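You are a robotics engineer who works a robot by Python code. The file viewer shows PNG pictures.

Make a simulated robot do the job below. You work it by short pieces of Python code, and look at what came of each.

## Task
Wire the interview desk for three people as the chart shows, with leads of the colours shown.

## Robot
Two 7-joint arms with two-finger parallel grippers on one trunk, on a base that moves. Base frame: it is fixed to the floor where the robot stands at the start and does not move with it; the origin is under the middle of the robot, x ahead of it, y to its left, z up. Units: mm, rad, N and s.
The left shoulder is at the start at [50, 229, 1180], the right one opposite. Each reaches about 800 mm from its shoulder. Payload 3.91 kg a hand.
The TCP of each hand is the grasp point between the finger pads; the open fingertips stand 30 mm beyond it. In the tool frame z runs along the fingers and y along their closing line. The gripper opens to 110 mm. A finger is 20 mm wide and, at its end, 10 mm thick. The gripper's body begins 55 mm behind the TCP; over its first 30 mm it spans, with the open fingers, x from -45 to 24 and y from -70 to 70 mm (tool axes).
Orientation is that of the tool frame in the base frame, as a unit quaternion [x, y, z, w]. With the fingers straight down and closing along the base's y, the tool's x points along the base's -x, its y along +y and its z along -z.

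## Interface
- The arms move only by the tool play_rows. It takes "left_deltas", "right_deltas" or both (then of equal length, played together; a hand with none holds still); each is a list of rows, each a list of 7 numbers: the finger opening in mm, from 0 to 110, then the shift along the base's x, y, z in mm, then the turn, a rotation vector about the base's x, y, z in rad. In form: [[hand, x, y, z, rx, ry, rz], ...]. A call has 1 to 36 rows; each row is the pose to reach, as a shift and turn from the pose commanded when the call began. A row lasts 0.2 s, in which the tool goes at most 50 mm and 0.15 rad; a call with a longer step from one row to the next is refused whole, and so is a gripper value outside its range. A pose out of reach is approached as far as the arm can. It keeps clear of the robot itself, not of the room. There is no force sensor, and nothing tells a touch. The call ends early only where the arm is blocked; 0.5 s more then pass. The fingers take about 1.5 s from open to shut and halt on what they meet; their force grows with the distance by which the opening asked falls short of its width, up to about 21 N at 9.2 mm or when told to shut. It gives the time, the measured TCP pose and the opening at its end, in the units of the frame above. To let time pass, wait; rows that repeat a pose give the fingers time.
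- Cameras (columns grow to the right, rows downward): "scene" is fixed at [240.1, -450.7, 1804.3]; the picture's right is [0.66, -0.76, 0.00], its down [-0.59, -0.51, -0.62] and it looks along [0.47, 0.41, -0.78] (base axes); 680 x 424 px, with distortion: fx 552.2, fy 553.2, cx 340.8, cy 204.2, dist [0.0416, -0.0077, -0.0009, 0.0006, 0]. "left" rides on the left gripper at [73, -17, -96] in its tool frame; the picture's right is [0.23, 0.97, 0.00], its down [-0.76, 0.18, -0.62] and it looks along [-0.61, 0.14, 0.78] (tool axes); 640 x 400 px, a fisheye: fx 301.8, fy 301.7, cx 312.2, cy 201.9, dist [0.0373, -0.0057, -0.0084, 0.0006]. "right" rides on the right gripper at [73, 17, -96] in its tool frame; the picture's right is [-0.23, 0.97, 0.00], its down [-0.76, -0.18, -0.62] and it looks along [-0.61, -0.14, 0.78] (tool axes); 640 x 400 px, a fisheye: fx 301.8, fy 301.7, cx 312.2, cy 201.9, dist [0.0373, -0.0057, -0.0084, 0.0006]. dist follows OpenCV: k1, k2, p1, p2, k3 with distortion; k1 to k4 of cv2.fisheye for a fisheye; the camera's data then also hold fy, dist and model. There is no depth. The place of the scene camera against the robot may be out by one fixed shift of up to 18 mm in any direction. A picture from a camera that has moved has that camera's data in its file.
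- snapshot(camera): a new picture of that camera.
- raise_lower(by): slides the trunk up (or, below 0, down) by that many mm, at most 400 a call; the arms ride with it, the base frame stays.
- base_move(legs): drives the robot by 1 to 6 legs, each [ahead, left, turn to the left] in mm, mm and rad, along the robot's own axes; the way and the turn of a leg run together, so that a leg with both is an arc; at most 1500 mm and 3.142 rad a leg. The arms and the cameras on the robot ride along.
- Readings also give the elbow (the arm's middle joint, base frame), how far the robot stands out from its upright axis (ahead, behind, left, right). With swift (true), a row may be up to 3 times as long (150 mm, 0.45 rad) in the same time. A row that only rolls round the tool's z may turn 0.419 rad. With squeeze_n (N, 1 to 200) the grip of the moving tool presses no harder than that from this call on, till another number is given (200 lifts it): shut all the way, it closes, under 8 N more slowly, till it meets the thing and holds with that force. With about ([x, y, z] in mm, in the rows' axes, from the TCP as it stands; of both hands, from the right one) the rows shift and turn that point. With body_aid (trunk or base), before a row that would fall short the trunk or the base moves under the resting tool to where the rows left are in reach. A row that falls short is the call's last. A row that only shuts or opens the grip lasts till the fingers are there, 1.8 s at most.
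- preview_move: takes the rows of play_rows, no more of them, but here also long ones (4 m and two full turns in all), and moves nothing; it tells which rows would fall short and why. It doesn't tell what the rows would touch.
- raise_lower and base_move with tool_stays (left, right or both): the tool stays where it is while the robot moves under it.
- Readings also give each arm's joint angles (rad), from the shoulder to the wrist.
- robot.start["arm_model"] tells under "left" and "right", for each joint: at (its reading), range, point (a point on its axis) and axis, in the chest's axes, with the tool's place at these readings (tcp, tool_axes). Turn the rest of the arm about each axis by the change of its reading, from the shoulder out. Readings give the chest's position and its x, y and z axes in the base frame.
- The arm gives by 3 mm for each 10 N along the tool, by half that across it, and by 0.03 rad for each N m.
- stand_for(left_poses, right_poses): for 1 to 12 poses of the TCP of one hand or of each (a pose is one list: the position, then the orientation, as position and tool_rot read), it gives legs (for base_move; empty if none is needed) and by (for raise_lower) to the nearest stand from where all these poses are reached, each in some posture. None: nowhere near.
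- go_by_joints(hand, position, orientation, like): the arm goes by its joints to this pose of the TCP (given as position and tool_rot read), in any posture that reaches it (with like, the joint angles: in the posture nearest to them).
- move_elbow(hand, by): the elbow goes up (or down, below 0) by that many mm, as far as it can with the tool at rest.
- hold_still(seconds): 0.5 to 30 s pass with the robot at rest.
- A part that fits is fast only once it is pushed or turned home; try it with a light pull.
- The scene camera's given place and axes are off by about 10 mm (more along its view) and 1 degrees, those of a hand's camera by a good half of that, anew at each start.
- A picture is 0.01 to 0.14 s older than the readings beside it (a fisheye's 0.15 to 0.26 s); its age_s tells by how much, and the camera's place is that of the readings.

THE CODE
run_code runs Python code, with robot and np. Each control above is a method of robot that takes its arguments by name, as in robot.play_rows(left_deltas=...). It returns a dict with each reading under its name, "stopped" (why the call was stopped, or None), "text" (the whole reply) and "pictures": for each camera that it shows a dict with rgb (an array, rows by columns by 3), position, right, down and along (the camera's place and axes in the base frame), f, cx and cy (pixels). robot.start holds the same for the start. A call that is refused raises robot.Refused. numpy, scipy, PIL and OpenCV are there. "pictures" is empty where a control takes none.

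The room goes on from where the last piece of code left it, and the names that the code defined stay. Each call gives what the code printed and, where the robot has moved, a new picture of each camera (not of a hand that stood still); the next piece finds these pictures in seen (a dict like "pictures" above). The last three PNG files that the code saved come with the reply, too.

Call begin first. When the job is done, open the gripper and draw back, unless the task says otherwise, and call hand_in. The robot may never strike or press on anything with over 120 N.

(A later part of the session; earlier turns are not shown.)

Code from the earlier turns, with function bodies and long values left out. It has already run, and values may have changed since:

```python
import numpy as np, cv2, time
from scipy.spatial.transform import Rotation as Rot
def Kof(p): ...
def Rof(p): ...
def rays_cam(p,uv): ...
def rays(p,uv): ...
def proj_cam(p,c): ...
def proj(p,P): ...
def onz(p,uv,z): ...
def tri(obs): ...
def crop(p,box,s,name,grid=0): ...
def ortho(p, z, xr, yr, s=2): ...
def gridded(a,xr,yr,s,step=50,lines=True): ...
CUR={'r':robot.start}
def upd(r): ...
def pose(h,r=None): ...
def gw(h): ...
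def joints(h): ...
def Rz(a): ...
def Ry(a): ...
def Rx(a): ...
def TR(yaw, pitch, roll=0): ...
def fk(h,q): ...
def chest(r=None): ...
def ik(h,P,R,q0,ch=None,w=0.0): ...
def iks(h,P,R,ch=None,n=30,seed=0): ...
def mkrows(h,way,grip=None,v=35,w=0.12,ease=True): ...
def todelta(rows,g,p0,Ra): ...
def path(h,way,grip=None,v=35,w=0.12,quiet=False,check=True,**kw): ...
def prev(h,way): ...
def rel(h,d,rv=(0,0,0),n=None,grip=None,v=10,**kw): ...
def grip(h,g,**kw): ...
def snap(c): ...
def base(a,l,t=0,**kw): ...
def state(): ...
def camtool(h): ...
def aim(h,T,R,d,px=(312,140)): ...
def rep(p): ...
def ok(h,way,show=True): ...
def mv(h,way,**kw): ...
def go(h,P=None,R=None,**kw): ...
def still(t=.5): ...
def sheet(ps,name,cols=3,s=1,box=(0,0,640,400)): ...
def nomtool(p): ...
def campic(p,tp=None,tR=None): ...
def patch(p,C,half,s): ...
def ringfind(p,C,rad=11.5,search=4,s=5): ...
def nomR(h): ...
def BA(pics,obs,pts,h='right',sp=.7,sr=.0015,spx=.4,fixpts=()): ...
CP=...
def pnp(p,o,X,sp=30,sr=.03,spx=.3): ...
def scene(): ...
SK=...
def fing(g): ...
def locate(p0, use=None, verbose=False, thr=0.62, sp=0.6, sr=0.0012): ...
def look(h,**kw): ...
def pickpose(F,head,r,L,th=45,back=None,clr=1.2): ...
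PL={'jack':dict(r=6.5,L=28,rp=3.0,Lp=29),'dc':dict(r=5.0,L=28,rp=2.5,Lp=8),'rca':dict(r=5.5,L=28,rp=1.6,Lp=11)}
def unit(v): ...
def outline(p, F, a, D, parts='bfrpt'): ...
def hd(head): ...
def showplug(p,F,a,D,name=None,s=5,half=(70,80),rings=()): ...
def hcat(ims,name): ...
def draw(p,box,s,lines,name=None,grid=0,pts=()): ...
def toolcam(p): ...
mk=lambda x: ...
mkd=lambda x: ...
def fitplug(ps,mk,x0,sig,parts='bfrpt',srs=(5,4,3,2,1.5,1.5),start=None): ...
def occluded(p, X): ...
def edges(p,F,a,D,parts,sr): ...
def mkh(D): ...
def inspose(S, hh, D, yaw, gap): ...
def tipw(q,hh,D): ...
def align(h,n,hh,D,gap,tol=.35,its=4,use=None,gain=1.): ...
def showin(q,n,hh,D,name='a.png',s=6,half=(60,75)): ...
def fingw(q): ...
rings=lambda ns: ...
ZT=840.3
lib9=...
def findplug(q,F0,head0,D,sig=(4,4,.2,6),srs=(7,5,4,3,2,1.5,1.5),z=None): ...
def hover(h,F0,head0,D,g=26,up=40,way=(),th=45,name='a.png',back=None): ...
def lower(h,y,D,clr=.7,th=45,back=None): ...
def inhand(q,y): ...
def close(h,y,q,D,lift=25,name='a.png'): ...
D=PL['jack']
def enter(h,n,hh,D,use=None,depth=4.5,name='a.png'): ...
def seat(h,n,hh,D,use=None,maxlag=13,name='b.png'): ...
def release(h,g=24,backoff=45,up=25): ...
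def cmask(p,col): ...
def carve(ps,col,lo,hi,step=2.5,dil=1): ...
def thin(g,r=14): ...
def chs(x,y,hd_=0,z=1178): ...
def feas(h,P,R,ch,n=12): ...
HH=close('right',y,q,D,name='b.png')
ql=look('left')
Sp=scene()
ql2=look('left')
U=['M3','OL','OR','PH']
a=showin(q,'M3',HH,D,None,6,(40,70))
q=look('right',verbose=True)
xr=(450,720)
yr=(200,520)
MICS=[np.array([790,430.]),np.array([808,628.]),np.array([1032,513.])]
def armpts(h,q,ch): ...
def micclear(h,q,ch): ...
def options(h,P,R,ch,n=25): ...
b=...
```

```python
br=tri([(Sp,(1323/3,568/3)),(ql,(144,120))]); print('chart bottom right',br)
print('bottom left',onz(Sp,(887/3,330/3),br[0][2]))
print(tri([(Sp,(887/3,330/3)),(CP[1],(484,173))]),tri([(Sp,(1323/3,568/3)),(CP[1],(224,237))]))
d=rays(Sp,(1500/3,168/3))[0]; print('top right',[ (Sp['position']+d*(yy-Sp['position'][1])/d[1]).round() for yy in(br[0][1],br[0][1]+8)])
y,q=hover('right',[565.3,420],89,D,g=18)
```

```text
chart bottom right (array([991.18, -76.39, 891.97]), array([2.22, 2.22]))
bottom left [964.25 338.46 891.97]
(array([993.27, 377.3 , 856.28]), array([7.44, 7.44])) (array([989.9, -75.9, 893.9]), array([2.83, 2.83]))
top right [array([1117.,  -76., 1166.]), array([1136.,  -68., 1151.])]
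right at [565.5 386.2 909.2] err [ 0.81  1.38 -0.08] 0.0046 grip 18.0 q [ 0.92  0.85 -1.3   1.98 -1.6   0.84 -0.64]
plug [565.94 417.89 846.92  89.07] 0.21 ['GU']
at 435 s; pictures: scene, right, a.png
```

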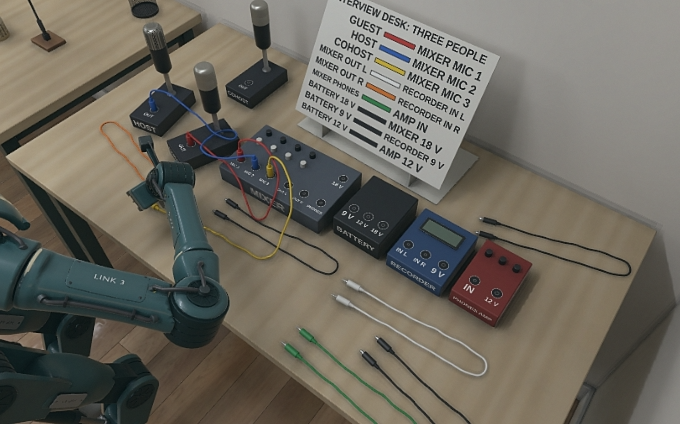

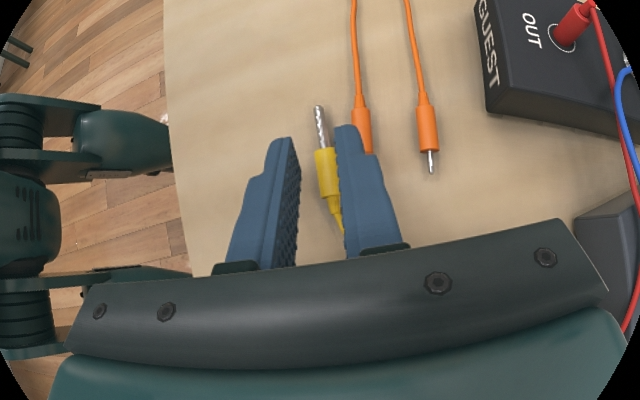

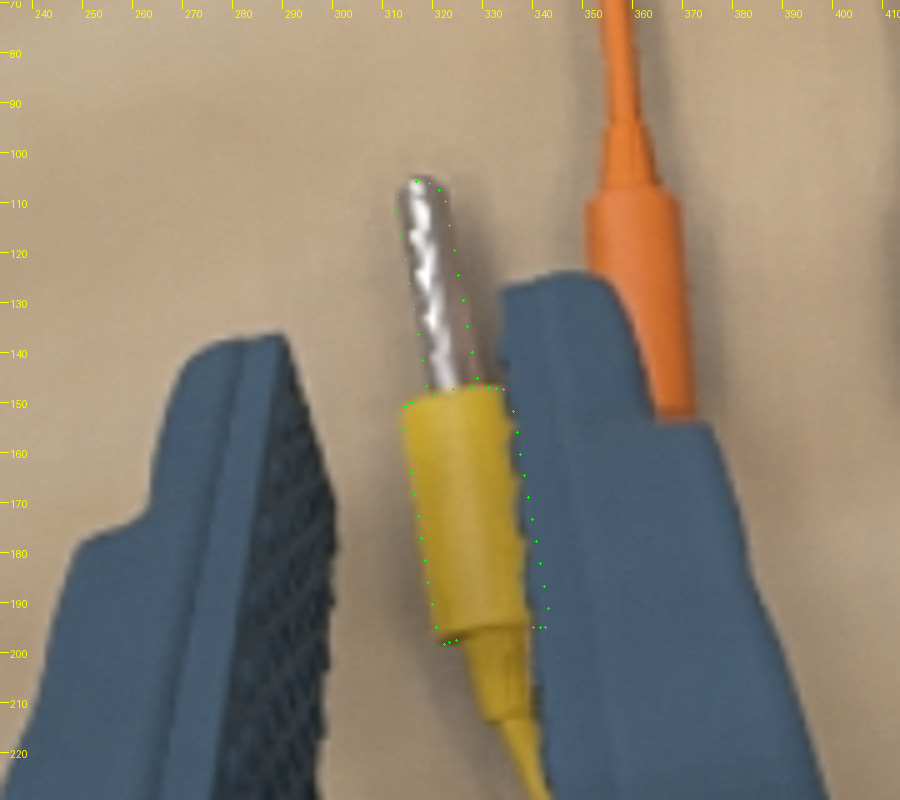

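```python
lib9=lib9.replace("hh,e=fitplug([pa,pb],mkh(D),h0,[.3,1,.4,.25,1],'bfr')","h0[1],h0[4]=YB[h]; hh,e=fitplug([pa,pb],mkh(D),h0,[.3,.2,.4,.25,.25],'bfr')")+"\nYB={'right':(-.1,.2),'left':(0,0)}\n"
open('lib9.py','w').write(lib9); exec(lib9)
y,q=lower('right',y,D)
HH=close('right',y,q,D,name='b.png')
mv('right',[([580,340,980],TR(-70,-20)),([660,300,1090],TR(-10,30)),([720,290,1110],TR(20,45))],v=22,w=.09); state()
Sp=scene()
```

```text
lower [566.18 417.95 846.91  87.68] 0.21 d [-1.03 -0.02 -8.7 ] [ 0.22 -0.16 -1.29]
lower [565.97 417.46 846.93  87.48] 0.21 d [-0.32  0.79  0.05] [-0.17  0.28 -0.44]
lower [566.69 418.12 846.92  87.44] 0.21 d [ 0.2   0.22 -0.61] [-0.22  0.26 -0.56]
grip 12.7 12.7 h0 [-5.46 -0.1  27.12 44.76  0.2 ] hh [-6.22 -0.09 26.29 44.81  0.15] 0.59
right at [ 719.8  289.1 1110.9] err [-0.2 -0.9  0.9] 0.0036 grip 12.7 q [ 1.56  0.89 -1.42  1.98 -2.08  1.14 -2.3 ]
left [ 489.7  800.2 1220.6] z [ 0.26 -0.   -0.97] g 99.8 q [ 2.34  1.45 -1.59  2.16 -1.23  1.93 -2.37] elb [264.6, 979.8, 1240.1]
right [ 719.8  289.1 1110.9] z [ 0.66  0.25 -0.71] g 12.7 q [ 1.56  0.89 -1.42  1.98 -2.08  1.14 -2.3 ] elb [440.8, -13.1, 1202.2]
base [180.4, 443.2, 0.011] chest [176.8, 443.9, 1201.6] [573.0, 295.0, 597.0, 522.0] [-421.0, 82.0]
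at 450 s; pictures: scene, right, b.png
```

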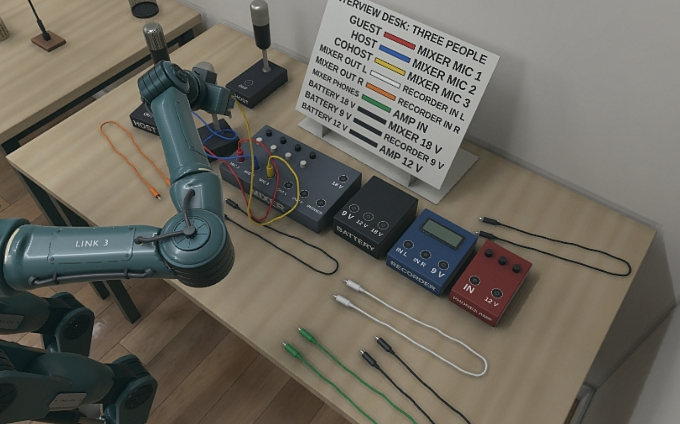

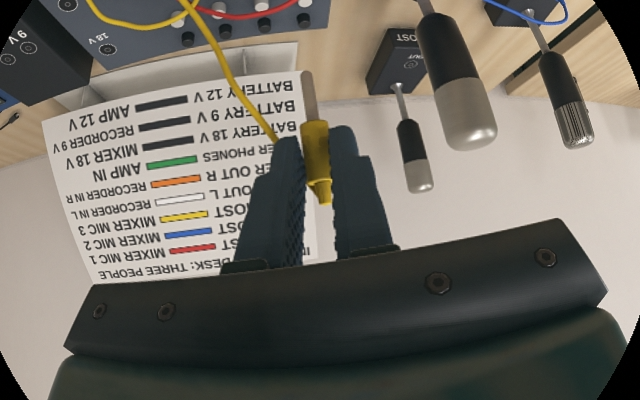

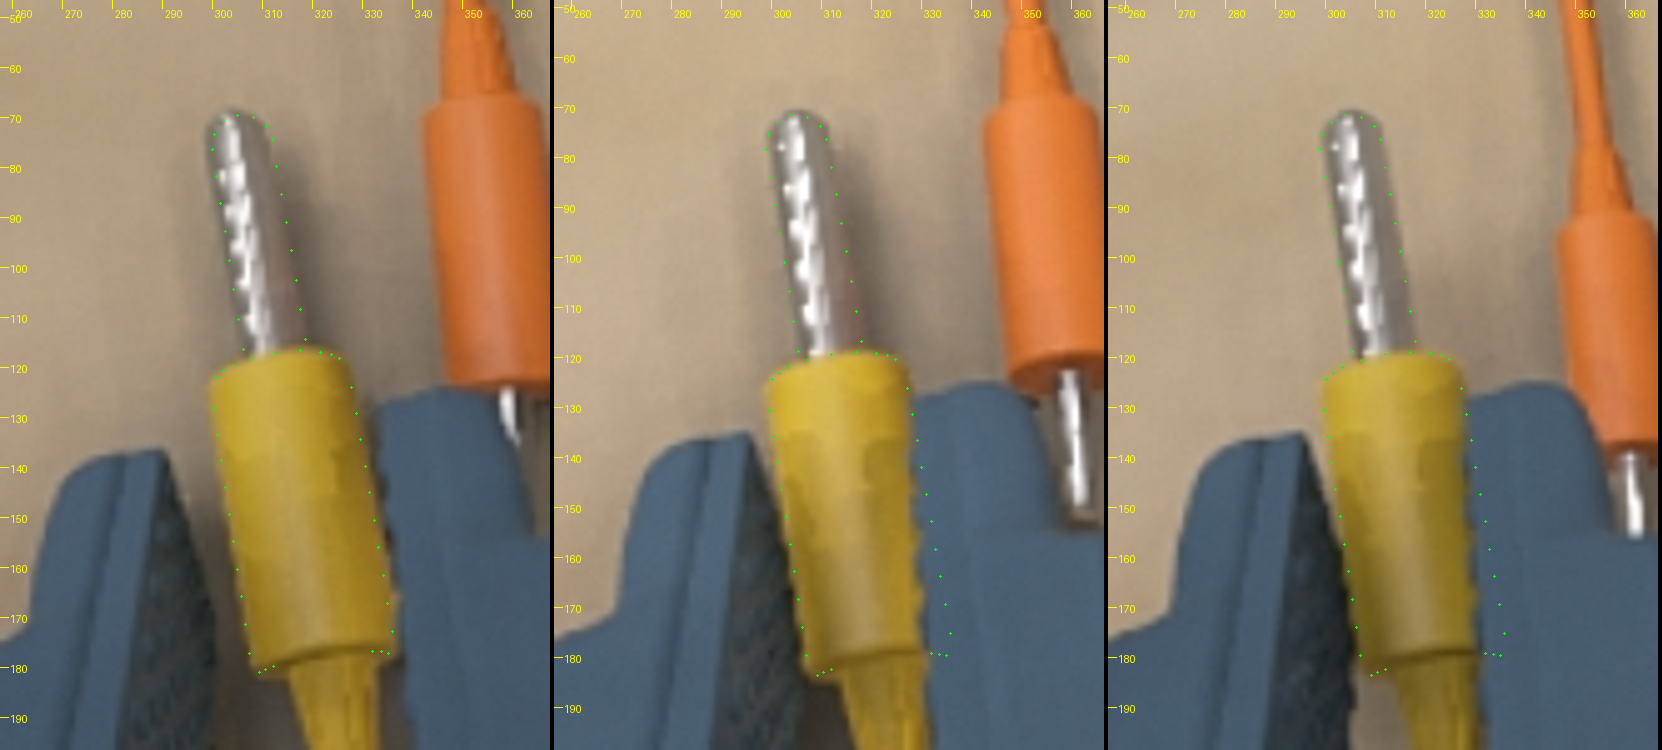

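```python
go('right',[850,290,1100],TR(30,45),v=18,w=.08); state()
r=base(58,22,.513,tool_stays='right'); print(r['text'][:200]); still(1); state()
q=look('right',verbose=True)
```

```text
right at [ 850.   290.1 1099.2] err [ 0.   0.1 -0.8] 0.0079 grip 12.7 q [ 1.53  0.63 -1.39  1.32 -1.8   0.94 -2.93]
left [ 489.8  800.3 1220.5] z [ 0.26 -0.   -0.97] g 99.8 q [ 2.34  1.45 -1.59  2.16 -1.23  1.93 -2.37] elb [264.6, 979.8, 1240.1]
right [ 850.   290.1 1099.2] z [ 0.61  0.35 -0.71] g 12.7 q [ 1.53  0.63 -1.39  1.32 -1.8   0.94 -2.93] elb [490.8, 49.0, 1196.1]
base [180.4, 443.2, 0.011] chest [176.9, 444.0, 1201.6] [705.0, 295.0, 597.0, 464.0] [-421.0, 82.0]
base None [227.7, 478.1, 0.53] [475.0, 295.0, 597.0, 594.0]
t: 457.8
left_position: [323.6, 944.4, 1219.7]
left_tool_rot: [-0.255, 0.958, 0.033, 0.127]
left_grip_width: 99.8
left_joint angles: [2.346, 1.447, -1.587, 2.155, -1.229, 1.937, -2.374]
left_elbow: [3
left [ 323.6  944.3 1219.4] z [ 0.23  0.13 -0.97] g 99.8 q [ 2.34  1.45 -1.59  2.15 -1.23  1.94 -2.37] elb [37.1, 989.9, 1239.0]
right [ 852.9  291.9 1099.5] z [ 0.61  0.35 -0.71] g 12.7 q [ 1.43  1.73 -1.33  2.01 -1.76  0.91 -2.78] elb [512.6, 21.7, 1206.1]
base [227.7, 478.1, 0.53] chest [227.3, 479.6, 1198.0] [475.0, 295.0, 597.0, 594.0] [-418.0, 85.0]
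at 459 s; pictures: scene, right, left
```

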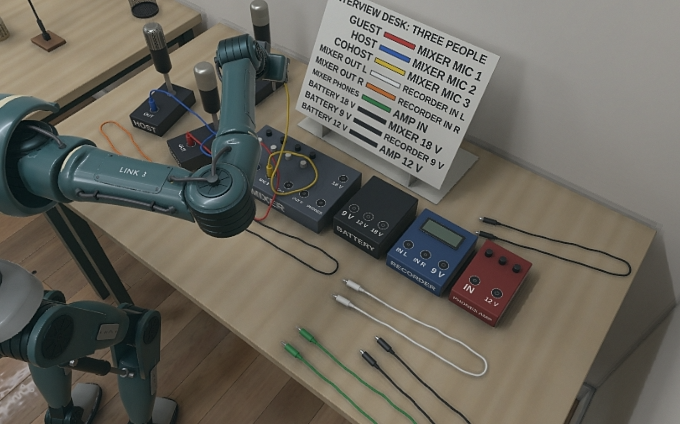

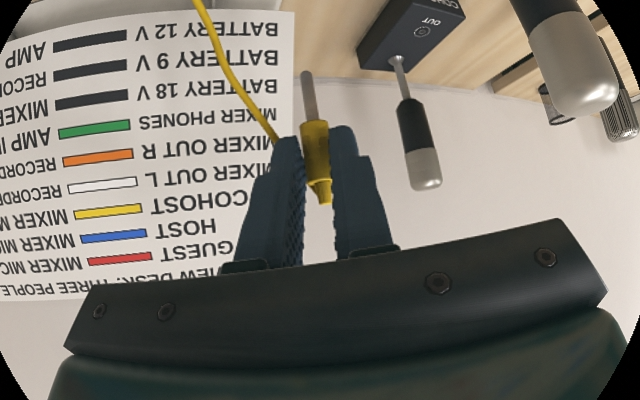

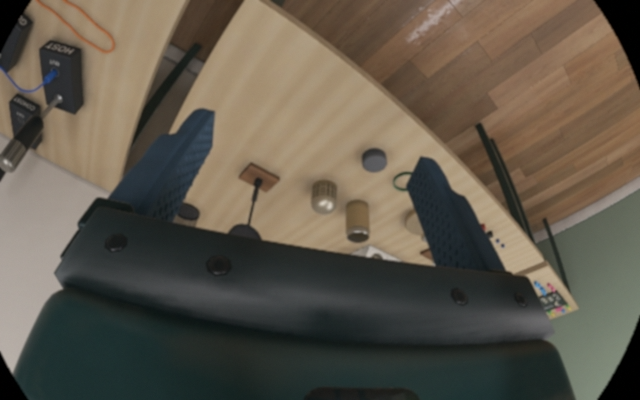

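```python
print(ringfind(q,SK['CO'],10.4,8),SK['CO'])
def family(h,P,R,q0,ch=None,steps=14,dq=.12):
    ch=ch or chest(); out=[]
    for sg in(1,-1):
        qq=np.array(q0,float); qq,e=ikf(h,P,R,qq,ch); prev=None
        for i in range(steps):
            p,Rr,pts,axs=fk(h,qq); J=np.r_[np.cross(axs,p-pts).T/300,axs.T]; nv=np.linalg.svd(J)[2][-1]
            nv=nv*(np.sign(nv[2])*sg if prev is None else np.sign(nv@prev)); prev=nv
            if sg==1 or i>0: out.append(qq.copy())
            qq,e=ikf(h,P,R,qq+nv*dq*2,ch)
    return sorted(out,key=lambda x:x[2])
def ikf(h,P,R,q,ch):
    c,Rc_=ch; Pc=Rc_.T@(np.array(P)-c); Rt=Rc_.T@R; q=np.array(q,float)
    for it in range(100):
        p,Rr,pts,axs=fk(h,q); e=np.r_[(Pc-p)/300,Rot.from_matrix(Rt@Rr.T).as_rotvec()]
        if np.linalg.norm(e)<3e-4: break
        J=np.r_[np.cross(axs,p-pts).T/300,axs.T]; d=J.T@np.linalg.solve(J@J.T+1e-3*np.eye(6),e); q=q+d*min(1,.15/np.abs(d).max())
    return q,np.linalg.norm(e)
def elbow(h,q,ch=None):
    c,Rc_=ch or chest(); return Rc_@fk(h,q)[2][3]+c
for yaw in (50,60):
    P,R=inspose(SK['CO'],HH,D,yaw,0); print(yaw,P)
    for qq in family('right',P,R,joints('right'),steps=7): print(qq,elbow('right',qq).round(),micclear('right',qq,chest()).round())
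```

```text
(array([971.62, 520.18, 882.5 ]), np.float32(0.7562164)) [967.47 513.58 882.5 ]
50 [952.62 496.09 946.17]
[ 1.84  0.85 -2.44  1.35 -1.06  0.21 -3.31] [ 681.  219. 1241.] [  9. 120.  54.]
[ 1.79  0.89 -2.33  1.35 -1.22  0.25 -3.21] [ 680.  210. 1229.] [  9. 120.  54.]
[ 1.71  0.93 -2.19  1.35 -1.36  0.32 -3.15] [ 678.  201. 1214.] [  9. 120.  54.]
[ 1.61  0.97 -2.02  1.35 -1.47  0.38 -3.12] [ 675.  193. 1197.] [  9. 120.  54.]
[ 1.5   0.99 -1.85  1.35 -1.56  0.45 -3.11] [ 672.  187. 1179.] [  9. 120.  54.]
[ 1.38  1.   -1.67  1.35 -1.64  0.52 -3.11] [ 668.  182. 1162.] [  9. 120.  54.]
[ 1.26  1.   -1.48  1.35 -1.71  0.59 -3.13] [ 664.  180. 1144.] [  9. 120.  54.]
[ 1.14  0.99 -1.3   1.35 -1.78  0.65 -3.15] [ 660.  180. 1126.] [  9. 120.  54.]
[ 1.03  0.97 -1.12  1.35 -1.84  0.72 -3.17] [ 655.  181. 1107.] [  9. 120.  54.]
[ 0.92  0.93 -0.93  1.35 -1.91  0.79 -3.21] [ 650.  185. 1087.] [  9. 120.  54.]
[ 0.83  0.87 -0.75  1.35 -1.98  0.87 -3.25] [ 643.  193. 1067.] [  9. 120.  54.]
[ 0.74  0.81 -0.58  1.35 -2.06  0.95 -3.3 ] [ 636.  204. 1045.] [  9. 120.  54.]
[ 0.68  0.72 -0.41  1.35 -2.15  1.04 -3.36] [ 628.  219. 1025.] [  9. 120.  54.]
60 [955.88 493.78 946.17]
[ 1.76  0.88 -2.33  1.23 -0.58  0.36 -3.97] [ 681.  214. 1224.] [ 35. 130.  46.]
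[ 1.7   0.91 -2.21  1.23 -0.74  0.39 -3.87] [ 680.  206. 1213.] [ 35. 130.  46.]
[ 1.63  0.94 -2.08  1.23 -0.9   0.43 -3.78] [ 678.  200. 1200.] [ 35. 130.  46.]
[ 1.55  0.96 -1.93  1.23 -1.04  0.47 -3.7 ] [ 675.  194. 1186.] [ 35. 130.  46.]
[ 1.45  0.98 -1.77  1.23 -1.17  0.53 -3.65] [ 672.  190. 1171.] [ 35. 130.  46.]
[ 1.35  0.99 -1.6   1.23 -1.28  0.58 -3.61] [ 669.  186. 1156.] [ 35. 130.  46.]
[ 1.24  0.98 -1.43  1.23 -1.39  0.64 -3.59] [ 666.  185. 1139.] [ 35. 130.  46.]
[ 1.13  0.97 -1.25  1.23 -1.49  0.71 -3.57] [ 662.  185. 1122.] [ 35. 130.  46.]
[ 1.03  0.94 -1.07  1.23 -1.58  0.77 -3.57] [ 657.  188. 1105.] [ 35. 130.  46.]
[ 0.93  0.9  -0.89  1.23 -1.68  0.85 -3.58] [ 652.  192. 1086.] [ 35. 130.  46.]
[ 0.85  0.85 -0.72  1.23 -1.78  0.92 -3.59] [ 647.  200. 1067.] [ 35. 130.  46.]
[ 0.77  0.78 -0.54  1.23 -1.88  1.01 -3.62] [ 641.  211. 1048.] [ 35. 130.  46.]
[ 0.72  0.7  -0.38  1.23 -1.99  1.09 -3.66] [ 634.  227. 1029.] [ 34. 130.  46.]
at 459 s; pictures: none, as the robot has not moved
```

```python
SK['CO']=np.array([970.5,518.5,882.5])
for b in [(260,250,30),(265,210,35),(260,230,40),(250,200,45),(275,200,30)]:
    ch=chs(*b,z=1170)
    for yaw in (56,62):
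        P,R=inspose(SK['CO'],HH,D,yaw,0); P2=P+[0,0,60]
        F=[qq for qq in family('right',P,R,joints('right'),ch,steps=6) if 1080<elbow('right',qq,ch)[2]<1200]
        if not F: print(b,yaw,None); continue
        qq=F[len(F)//2]; q2,e2=ikf('right',P2,R,qq,ch)
        print(b,yaw,qq,elbow('right',qq,ch).round(),micclear('right',qq,ch).round(),'up',q2[[3,5,6]])
```

```text
(260, 250, 30) 56 [ 1.5   0.37 -1.76  0.9  -1.59  0.58 -3.  ] [ 720.  144. 1144.] [ 25. 124.  44.] up [ 0.95  0.68 -2.99]
(260, 250, 30) 62 [ 1.48  0.37 -1.72  0.84 -1.41  0.6  -3.29] [ 719.  144. 1139.] [ 41. 130.  39.] up [ 0.89  0.69 -3.24]
(265, 210, 35) 56 [ 1.5   0.4  -1.77  0.91 -1.66  0.58 -2.89] [ 736.  134. 1145.] [ 25. 124.  44.] up [ 0.96  0.68 -2.89]
(265, 210, 35) 62 [ 1.48  0.4  -1.74  0.85 -1.47  0.58 -3.18] [ 735.  133. 1141.] [ 41. 130.  39.] up [ 0.91  0.68 -3.14]
(260, 230, 40) 56 [ 1.43  0.64 -1.62  1.12 -1.86  0.64 -2.8 ] [ 752.  123. 1132.] [ 25. 124.  44.] up [ 1.16  0.76 -2.82]
(260, 230, 40) 62 [ 1.51  0.64 -1.78  1.07 -1.56  0.55 -3.06] [ 753.  125. 1150.] [ 41. 130.  39.] up [ 1.11  0.66 -3.04]
(250, 200, 45) 56 [ 1.43  0.68 -1.61  1.07 -1.85  0.64 -2.8 ] [ 752.  123. 1133.] [ 25. 124.  44.] up [ 1.12  0.76 -2.82]
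(250, 200, 45) 62 [ 1.5   0.68 -1.77  1.03 -1.55  0.56 -3.06] [ 753.  125. 1149.] [ 41. 130.  39.] up [ 1.07  0.67 -3.04]
(275, 200, 30) 56 [ 1.48  0.2  -1.75  0.73 -1.58  0.6  -3.01] [ 719.  143. 1138.] [ 25. 124.  44.] up [ 0.79  0.69 -2.98]
(275, 200, 30) 62 [ 1.41  0.2  -1.54  0.66 -1.57  0.67 -3.29] [ 717.  142. 1121.] [ 41. 130.  39.] up [ 0.73  0.76 -3.23]
at 459 s; pictures: none, as the robot has not moved
```

```python
Sp=scene(); crop(Sp,(0,200,260,424),5,'a.png',20)
c,Rb=chest()
for px in [(40,285),(30,305),(75,300),(100,320),(105,350),(50,312)]:
    d=Rb.T@rays(Sp,px)[0]; o=Rb.T@(Sp['position']-[c[0],c[1],0]); print(px,[(o+d*(yy-o[1])/d[1]).round() for yy in(-60,-125,-190)])
```

```text
(40, 285) [array([ 44., -60., 793.]), array([   3., -125.,  883.]), array([ -38., -190.,  973.])]
(30, 305) [array([ -0., -60., 787.]), array([ -37., -125.,  877.]), array([ -74., -190.,  968.])]
(75, 300) [array([ 84., -60., 653.]), array([  40., -125.,  755.]), array([  -4., -190.,  858.])]
(100, 320) [array([104., -60., 510.]), array([  58., -125.,  625.]), array([  12., -190.,  740.])]
(105, 350) [array([ 63., -60., 417.]), array([  20., -125.,  540.]), array([ -22., -190.,  663.])]
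(50, 312) [array([ 21., -60., 714.]), array([ -18., -125.,  811.]), array([ -57., -190.,  908.])]
at 459 s; pictures: a.png
```

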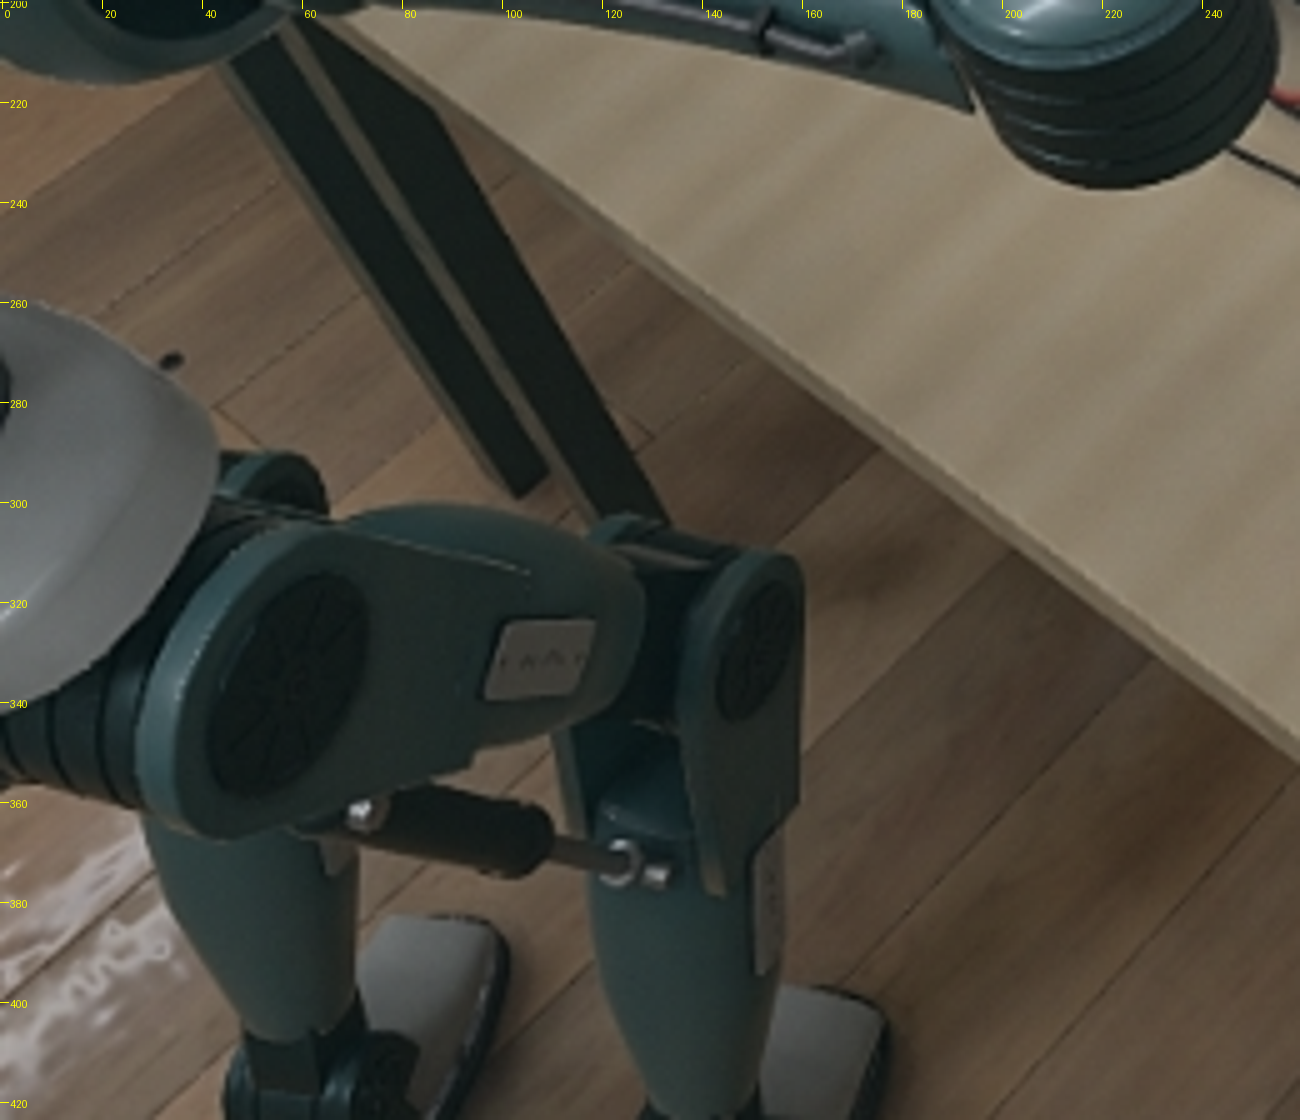

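```python
for px,yy in [((43,295),-60),((35,320),-130),((65,305),-180),((73,325),-180),((100,301),-125),((125,315),-150),((160,318),-180)]:
    d=Rb.T@rays(Sp,px)[0]; o=Rb.T@(Sp['position']-[c[0],c[1],0]); X=o+d*(yy-o[1])/d[1]; W=Rz(42)@X+[260,215,0]; print(px,X.round(),W.round(),'edge',round(486-.075*W[1]))
```

```text
(43, 295) [ 34. -60. 766.] [326. 193. 766.] edge 471
(35, 320) [ -53. -130.  848.] [308.  83. 848.] edge 480
(65, 305) [ -20. -180.  863.] [366.  68. 863.] edge 481
(73, 325) [ -34. -180.  806.] [355.  59. 806.] edge 482
(100, 301) [  88. -125.  664.] [409. 181. 664.] edge 472
(125, 315) [ 102. -150.  573.] [436. 172. 573.] edge 473
(160, 318) [ 164. -180.  445.] [503. 191. 445.] edge 472
at 459 s; pictures: none, as the robot has not moved
```

```python
def baseto(x,y,hdg,**kw):
    b=CUR['r']['robot x, y, heading']; d=Rz(-np.degrees(b[2]))[:2,:2]@[x-b[0],y-b[1]]; t=np.radians(hdg)-b[2]
    d=Rz(-np.degrees(t)/2)[:2,:2]@d
    if abs(t)>1e-3: d=d*(t/2)/np.sin(t/2)
    r=base(d[0],d[1],t,**kw); still(1); return r
baseto(265,215,42,tool_stays='right'); state()
P,R=inspose(SK['CO'],HH,D,57,0); print(P)
way=[([905,400,1075],TR(42,45)),(P+[0,0,50],R),(P+[0,0,-42],R)]
print(ok('right',way))
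```

```text
base None [263.8, 215.4, 0.731] [521.0, 295.0, 597.0, 587.0]
left [ 263.1  691.  1219.9] z [ 0.2   0.17 -0.97] g 99.8 q [ 2.34  1.45 -1.59  2.15 -1.23  1.94 -2.37] elb [-28.6, 675.3, 1240.5]
right [ 850.8  292.3 1099.7] z [ 0.61  0.35 -0.71] g 12.7 q [ 1.42  1.3  -1.27  2.17 -2.21  1.34 -2.04] elb [722.4, -73.7, 1187.7]
base [263.8, 215.3, 0.731] chest [261.6, 216.0, 1198.2] [520.0, 295.0, 597.0, 588.0] [-418.0, 85.0]
[957.89 499.33 946.17]
True
at 466 s; pictures: scene, left
```

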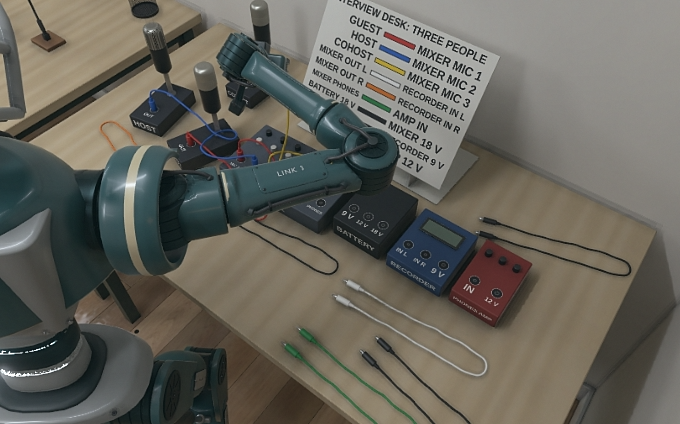

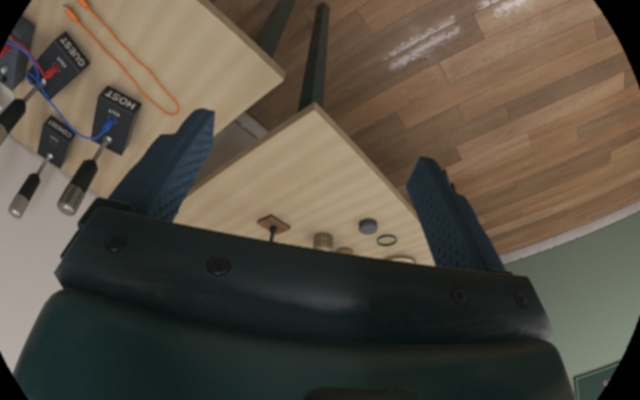

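```python
def simclear(h,way):
    rows,g=mkrows(h,way,None,25,.1,False); qq=joints(h); out=[]
    for P_,R_ in rows: qq,e=ikf(h,P_,R_,qq,chest()); out.append(micclear(h,qq,chest()))
    return np.array(out).min(0).round()
print(simclear('right',way))
qc0=q
go('right',*way[0],v=15,w=.06); print(micclear('right',joints('right'),chest()))
qc1=look('right',use=['M18']); X1=ringfind(qc1,SK['CO'],10.4,8); print(X1)
go('right',*way[1],v=12,w=.05); print(micclear('right',joints('right'),chest()))
qc2=look('right',use=['M18']); X2=ringfind(qc2,SK['CO'],10.4,8); print(X2); state()
```

```text
[ 26. 125.  43.]
right at [ 903.5  399.6 1074.4] err [-1.5 -0.4 -0.6] 0.006 grip 12.7 q [ 1.39  0.99 -1.3   1.75 -2.21  1.13 -2.31]
[ 39.64 196.05 177.08]
(array([971.33, 520.71, 882.5 ]), np.float32(0.9216471))
right at [960.2 500.1 995.4] err [ 2.31  0.77 -0.77] 0.0029 grip 12.7 q [ 1.32  0.65 -1.33  1.13 -1.97  0.8  -2.88]
[ 39.13 124.04  41.37]
(array([971.25, 519.59, 882.5 ]), np.float32(0.47603917))
left [ 263.1  691.  1219.9] z [ 0.2   0.17 -0.97] g 99.8 q [ 2.34  1.45 -1.59  2.15 -1.23  1.94 -2.37] elb [-28.6, 675.3, 1240.5]
right [960.3 499.9 995.7] z [ 0.38  0.59 -0.71] g 12.7 q [ 1.32  0.65 -1.33  1.13 -1.97  0.8  -2.88] elb [751.5, 118.8, 1137.3]
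base [263.8, 215.3, 0.731] chest [261.6, 216.0, 1198.2] [740.0, 295.0, 597.0, 467.0] [-418.0, 85.0]
at 474 s; pictures: scene, right
```

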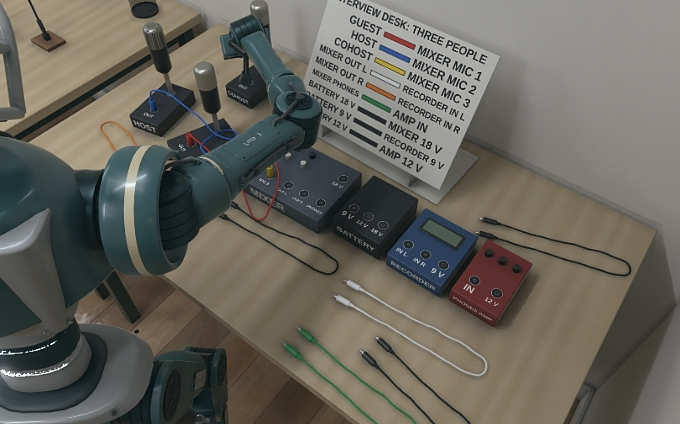

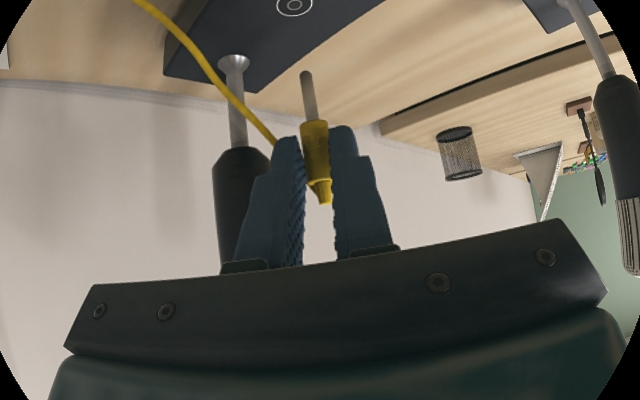

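```python
SK['CO']=np.array([971.3,520.2,882.3])
rel('right',[0,0,-25],v=6)
U=['CO']
q,e=enter('right','CO',HH,D,U); print(micclear('right',joints('right'),chest()),joints('right'))
if e[2]<-2.5 and np.linalg.norm(e[:2])<1.5: seat('right','CO',HH,D,U)
```

```text
align CO err [ -0.57   1.54 -16.14] tilt [-0.08  0.06] ['CO']
align CO err [ 0.37 -0.87  1.07] tilt [-0.03  0.09] ['CO']
align CO err [ 0.49 -0.93 -5.63] tilt [-0.03  0.1 ] ['CO']
align CO err [-0.05  0.38 -0.17] tilt [-0.08  0.09] ['CO']
align CO err [-0.21  0.45 -0.39] tilt [-0.07  0.09] ['CO']
align CO err [0.86 0.   0.41] tilt [-0.04  0.07] ['CO']
entered [ 0.36  0.6  -3.7 ] [0.06 0.11] ['CO']
[ 26.35 122.6   40.05] [ 1.24  0.61 -1.35  1.06 -2.    0.69 -2.89]
seat cmd -10.5 [ 0.34  0.32 -9.51] [0.04 0.18] ['CO']
seat cmd -16.5 [  0.19   0.24 -13.8 ] [0.28 0.46] ['CO']
seat cmd -22.5 [  0.44   0.53 -17.77] [0.02 0.33] ['CO']
seat cmd -28.5 [  0.38   0.74 -19.54] [0.26 0.72] ['CO']
seat cmd -33.5 [  1.08   1.81 -25.91] [0.25 0.74] ['CO']
seat cmd -38.5 [  0.59   1.06 -29.69] [0.4  0.69] []
seat cmd -40.5 [  0.64   1.24 -29.72] [0.33 0.9 ] []
done True after light pull [  0.46   0.99 -29.88] ['CO']
at 494 s; pictures: scene, right, a.png, b.png
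```

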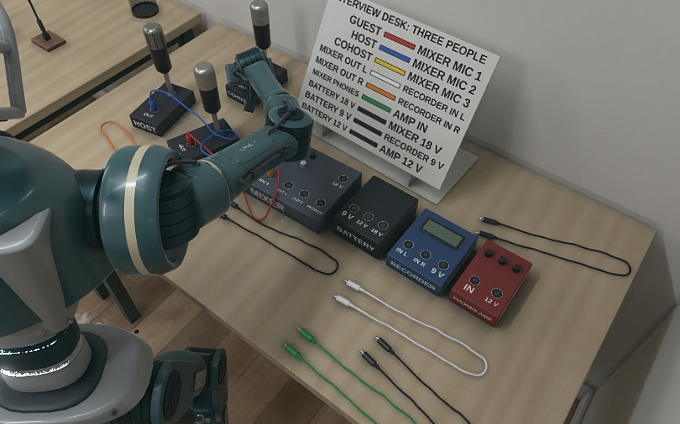

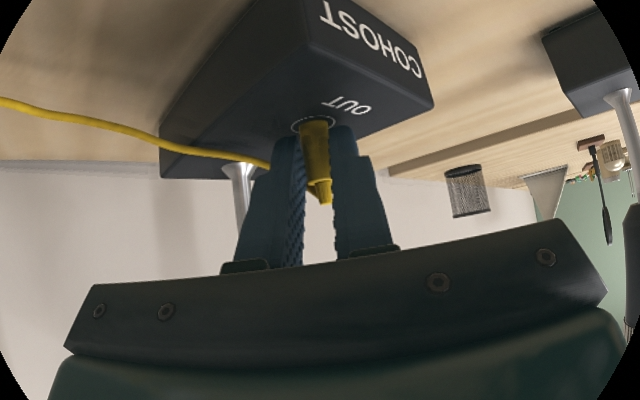

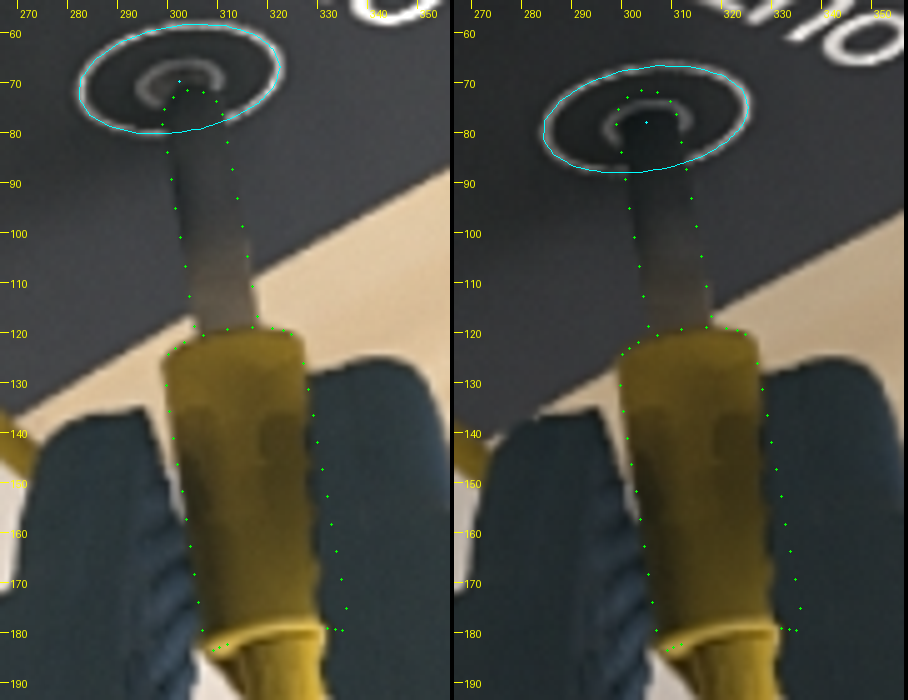

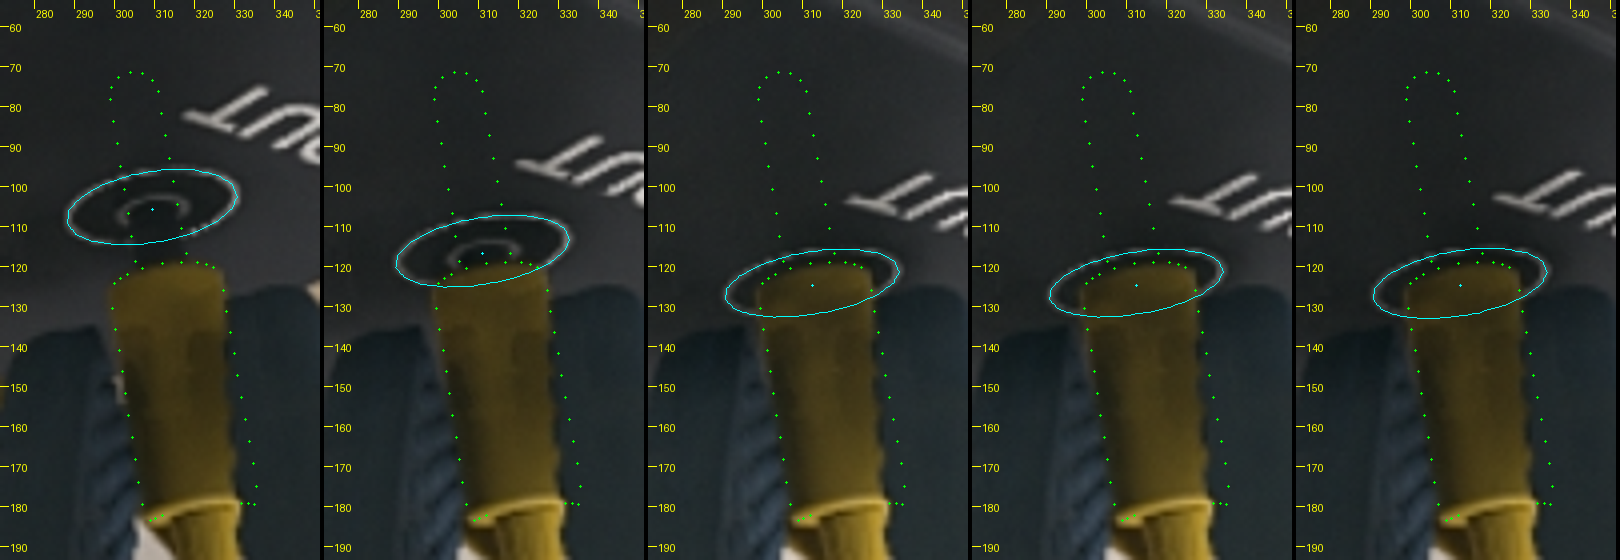

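```python
q=release('right',backoff=35,up=30); crop(q,(160,0,520,220),3,'b.png')
way=[([935,455,1040],TR(50,45)),([880,350,1120],TR(35,45)),([800,220,1130],TR(20,35))]
print(simclear('right',way)); mv('right',way,v=15,w=.06)
q=look('right',verbose=True); Sp=scene()
```

```text
[ 29. 140.  79.]
right at [ 798.8  218.4 1129.8] err [-1.2 -1.6 -0.2] 0.0037 grip 23.6 q [ 1.48  1.42 -1.13  2.32 -1.92  1.65 -1.94]
at 507 s; pictures: scene, right, b.png
```

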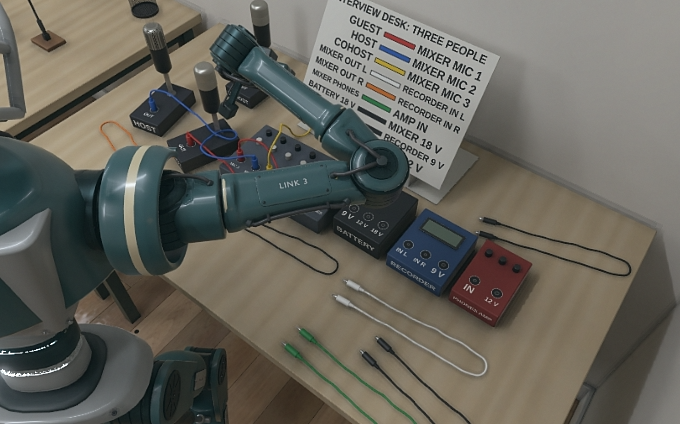

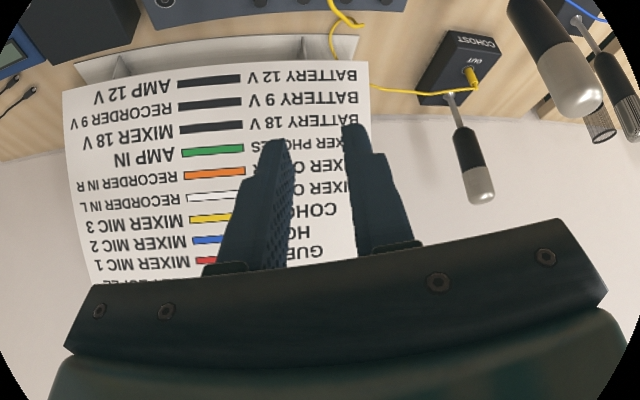

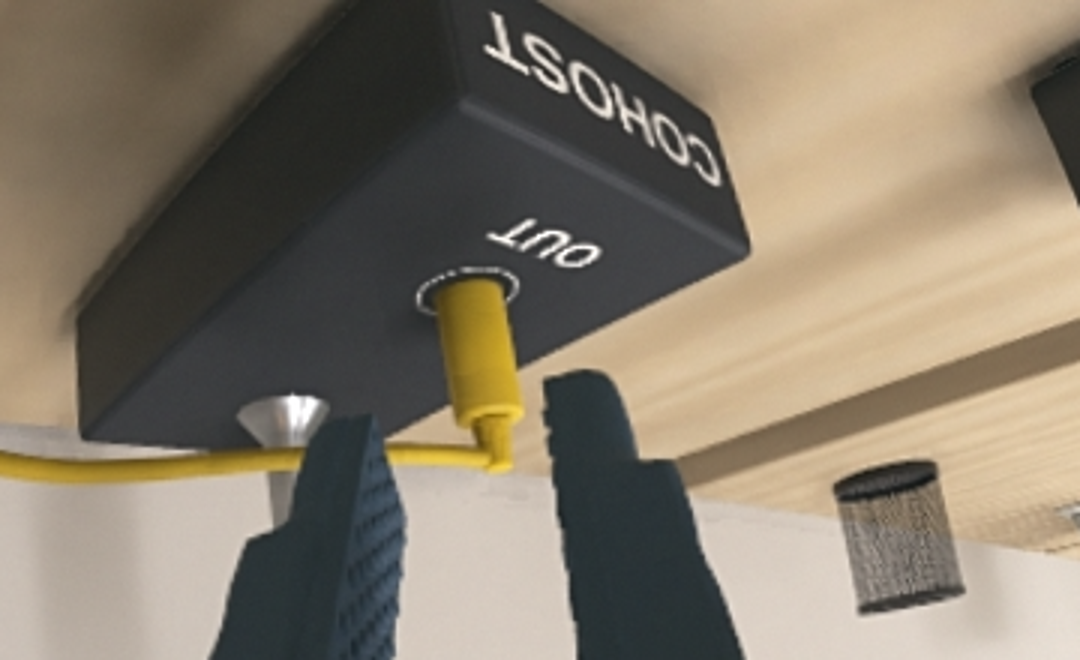

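```python
baseto(190,250,0,tool_stays='right'); state()
grip('right',90)
go('right',[680,190,1060],TR(5,5)); qa=look('right',verbose=True)
go('right',[600,-60,1050],TR(-30,0)); qb=look('right',verbose=True); Sp=scene()
hcat([crop(qa,(100,0,560,280),2.2,None,20),crop(Sp,(170,80,390,280),4,None,20)],'a.png')
```

```text
base None [188.4, 250.9, -0.005] [641.0, 295.0, 597.0, 379.0]
left [ 505.8  602.5 1219.2] z [ 0.26 -0.01 -0.97] g 99.8 q [ 2.34  1.46 -1.59  2.17 -1.24  1.93 -2.37] elb [280.8, 784.5, 1242.7]
right [ 798.8  217.3 1128.5] z [ 0.54  0.19 -0.82] g 23.6 q [ 1.55  0.33 -1.27  1.4  -2.03  1.38 -2.46] elb [537.7, -57.4, 1203.0]
base [188.4, 250.9, -0.005] chest [188.0, 252.1, 1204.0] [641.0, 295.0, 597.0, 379.0] [-423.0, 80.0]
right at [ 678.4  191.2 1061. ] err [-1.6  1.2  1. ] 0.0059 grip 90.0 q [ 1.48  0.36 -1.29  1.57 -1.74  1.77 -2.07]
locate ['B18', 'M18', 'OL', 'OR', 'PH'] corr [0.48 0.16 0.04] [ 0.54 -0.02 -0.09] res 0.1065
right at [ 600.4  -62.6 1049.4] err [ 0.4 -2.6 -0.6] 0.0065 grip 90.0 q [ 1.33  1.15 -1.17  1.96 -1.59  1.76 -1.84]
locate ['B9', 'OL', 'OR', 'PH', 'RL'] corr [ 0.06 -0.16  0.04] [-0.06 -0.08  0.1 ] res 0.042
at 521 s; pictures: scene, right, left, a.png
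```

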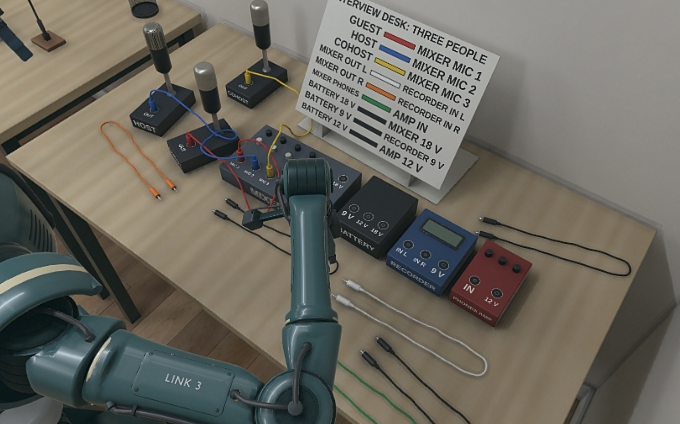

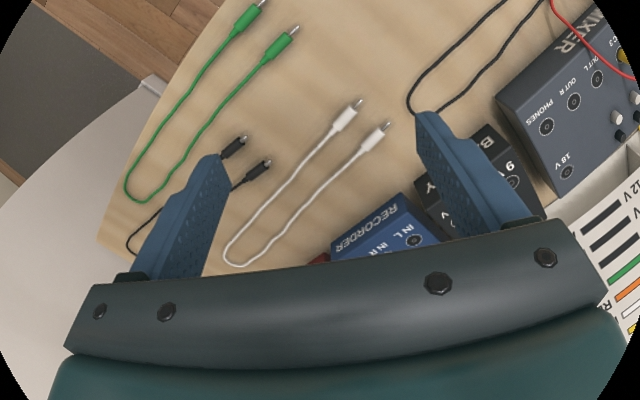

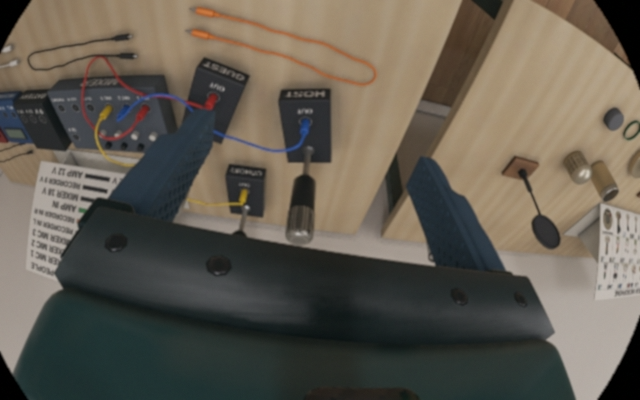

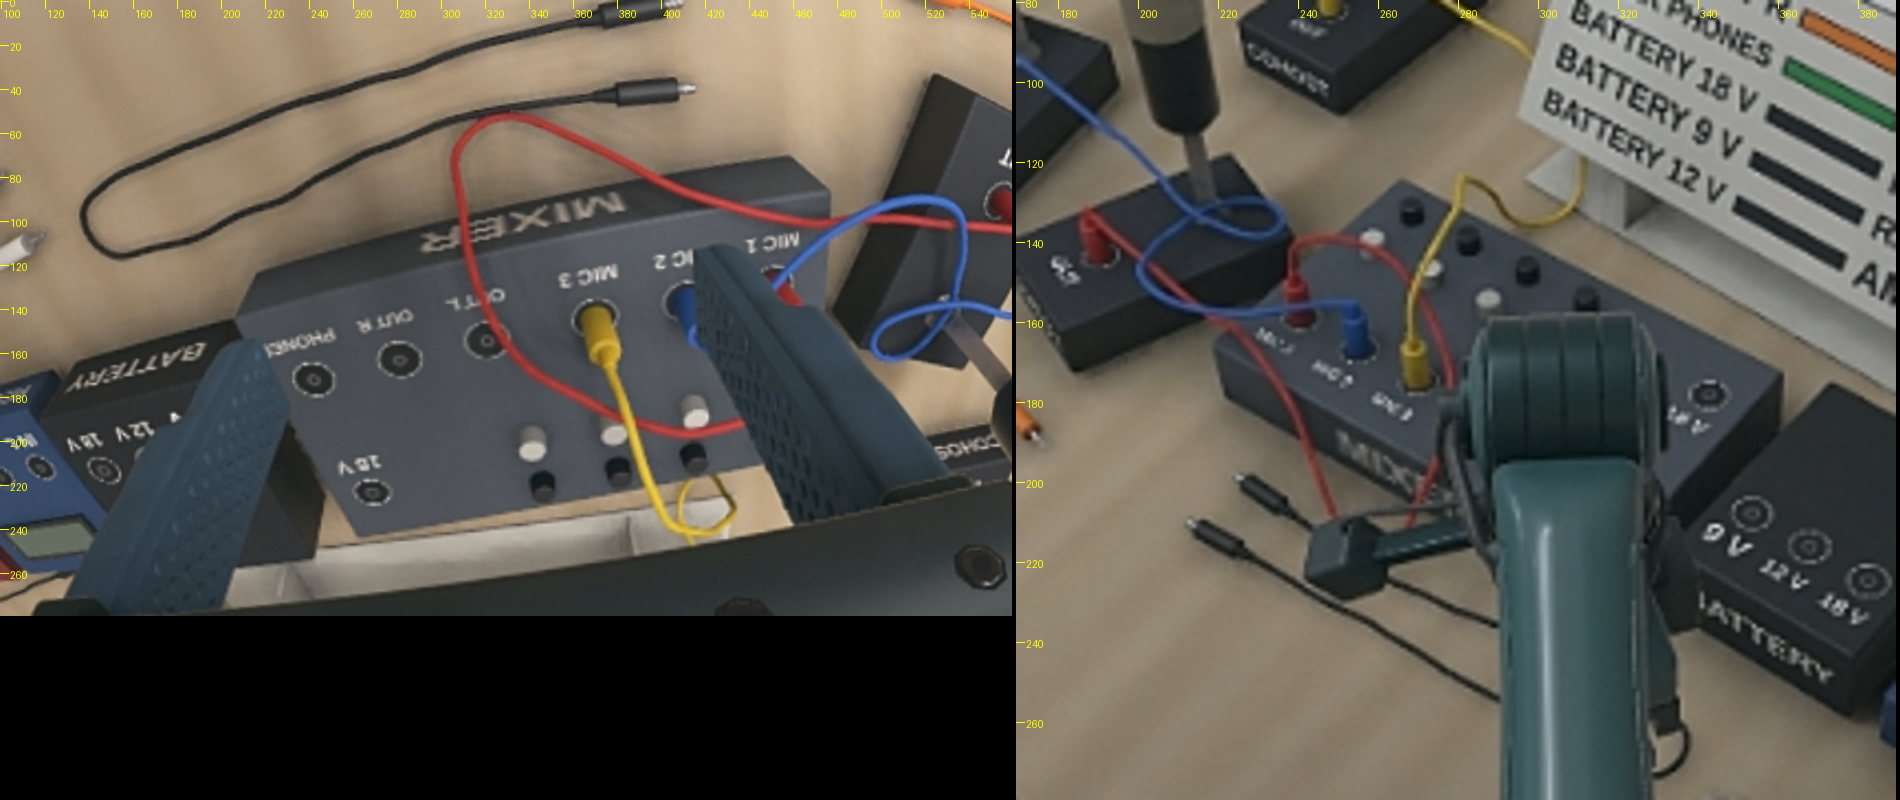

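```python
Dd=PL['dc']; Dd.update(r=5.6,L=28.6)
go('right',[700,-100,1150],TR(-30,10))
P,R=pickpose([1010,-178],108,Dd['r'],Dd['L']); print(P)
for b in [(340,-120,45),(340,-80,45),(330,-100,55)]:
    ch=chs(*b,z=1170); qq,e=ikf('right',P,R,[1.3,.8,-1.6,1,-1,1.2,-1.3],ch); print(b,qq,e,elbow('right',qq,ch))
    P2,R2=inspose(SK['M18'],np.array([-6.5,0,27,45,0]),Dd,45,0); qq,e=ikf('right',P2,R2,[1.4,1,-1.4,2,-2.2,1.1,-2.2],ch); print('  M18',qq,e,elbow('right',qq,ch))
```

```text
right at [ 700.5  -98.6 1151.4] err [0.5 1.4 1.4] 0.0091 grip 90.0 q [ 1.57  0.93 -1.14  1.53 -1.76  1.92 -2.09]
[1020.89 -211.52  869.78]
(340, -120, 45) [ 1.02  1.37 -1.49  0.97 -0.54  1.25 -1.88] 5.571781718979577e-05 [ 798.19 -410.02 1129.09]
  M18 [ 1.21  0.97 -1.5   2.06 -2.61  1.17 -1.84] 2.9043213707132265e-05 [ 837.11 -293.31 1103.81]
(340, -80, 45) [ 0.99  1.41 -1.52  0.9  -0.49  1.32 -1.97] 2.2710582710822544e-05 [ 793.26 -378.4  1132.41]
  M18 [ 1.18  1.11 -1.5   2.17 -2.63  1.13 -1.84] 3.073822143369007e-05 [ 829.71 -293.88 1112.29]
(330, -100, 55) [ 0.96  1.59 -1.72  0.94 -0.24  1.28 -2.1 ] 6.530768066223697e-05 [ 805.94 -360.47 1159.73]
  M18 [ 1.15  1.32 -1.5   2.23 -2.65  1.1  -1.76] 0.00025486436173153887 [ 838.78 -287.78 1132.42]
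at 523 s; pictures: scene, right
```

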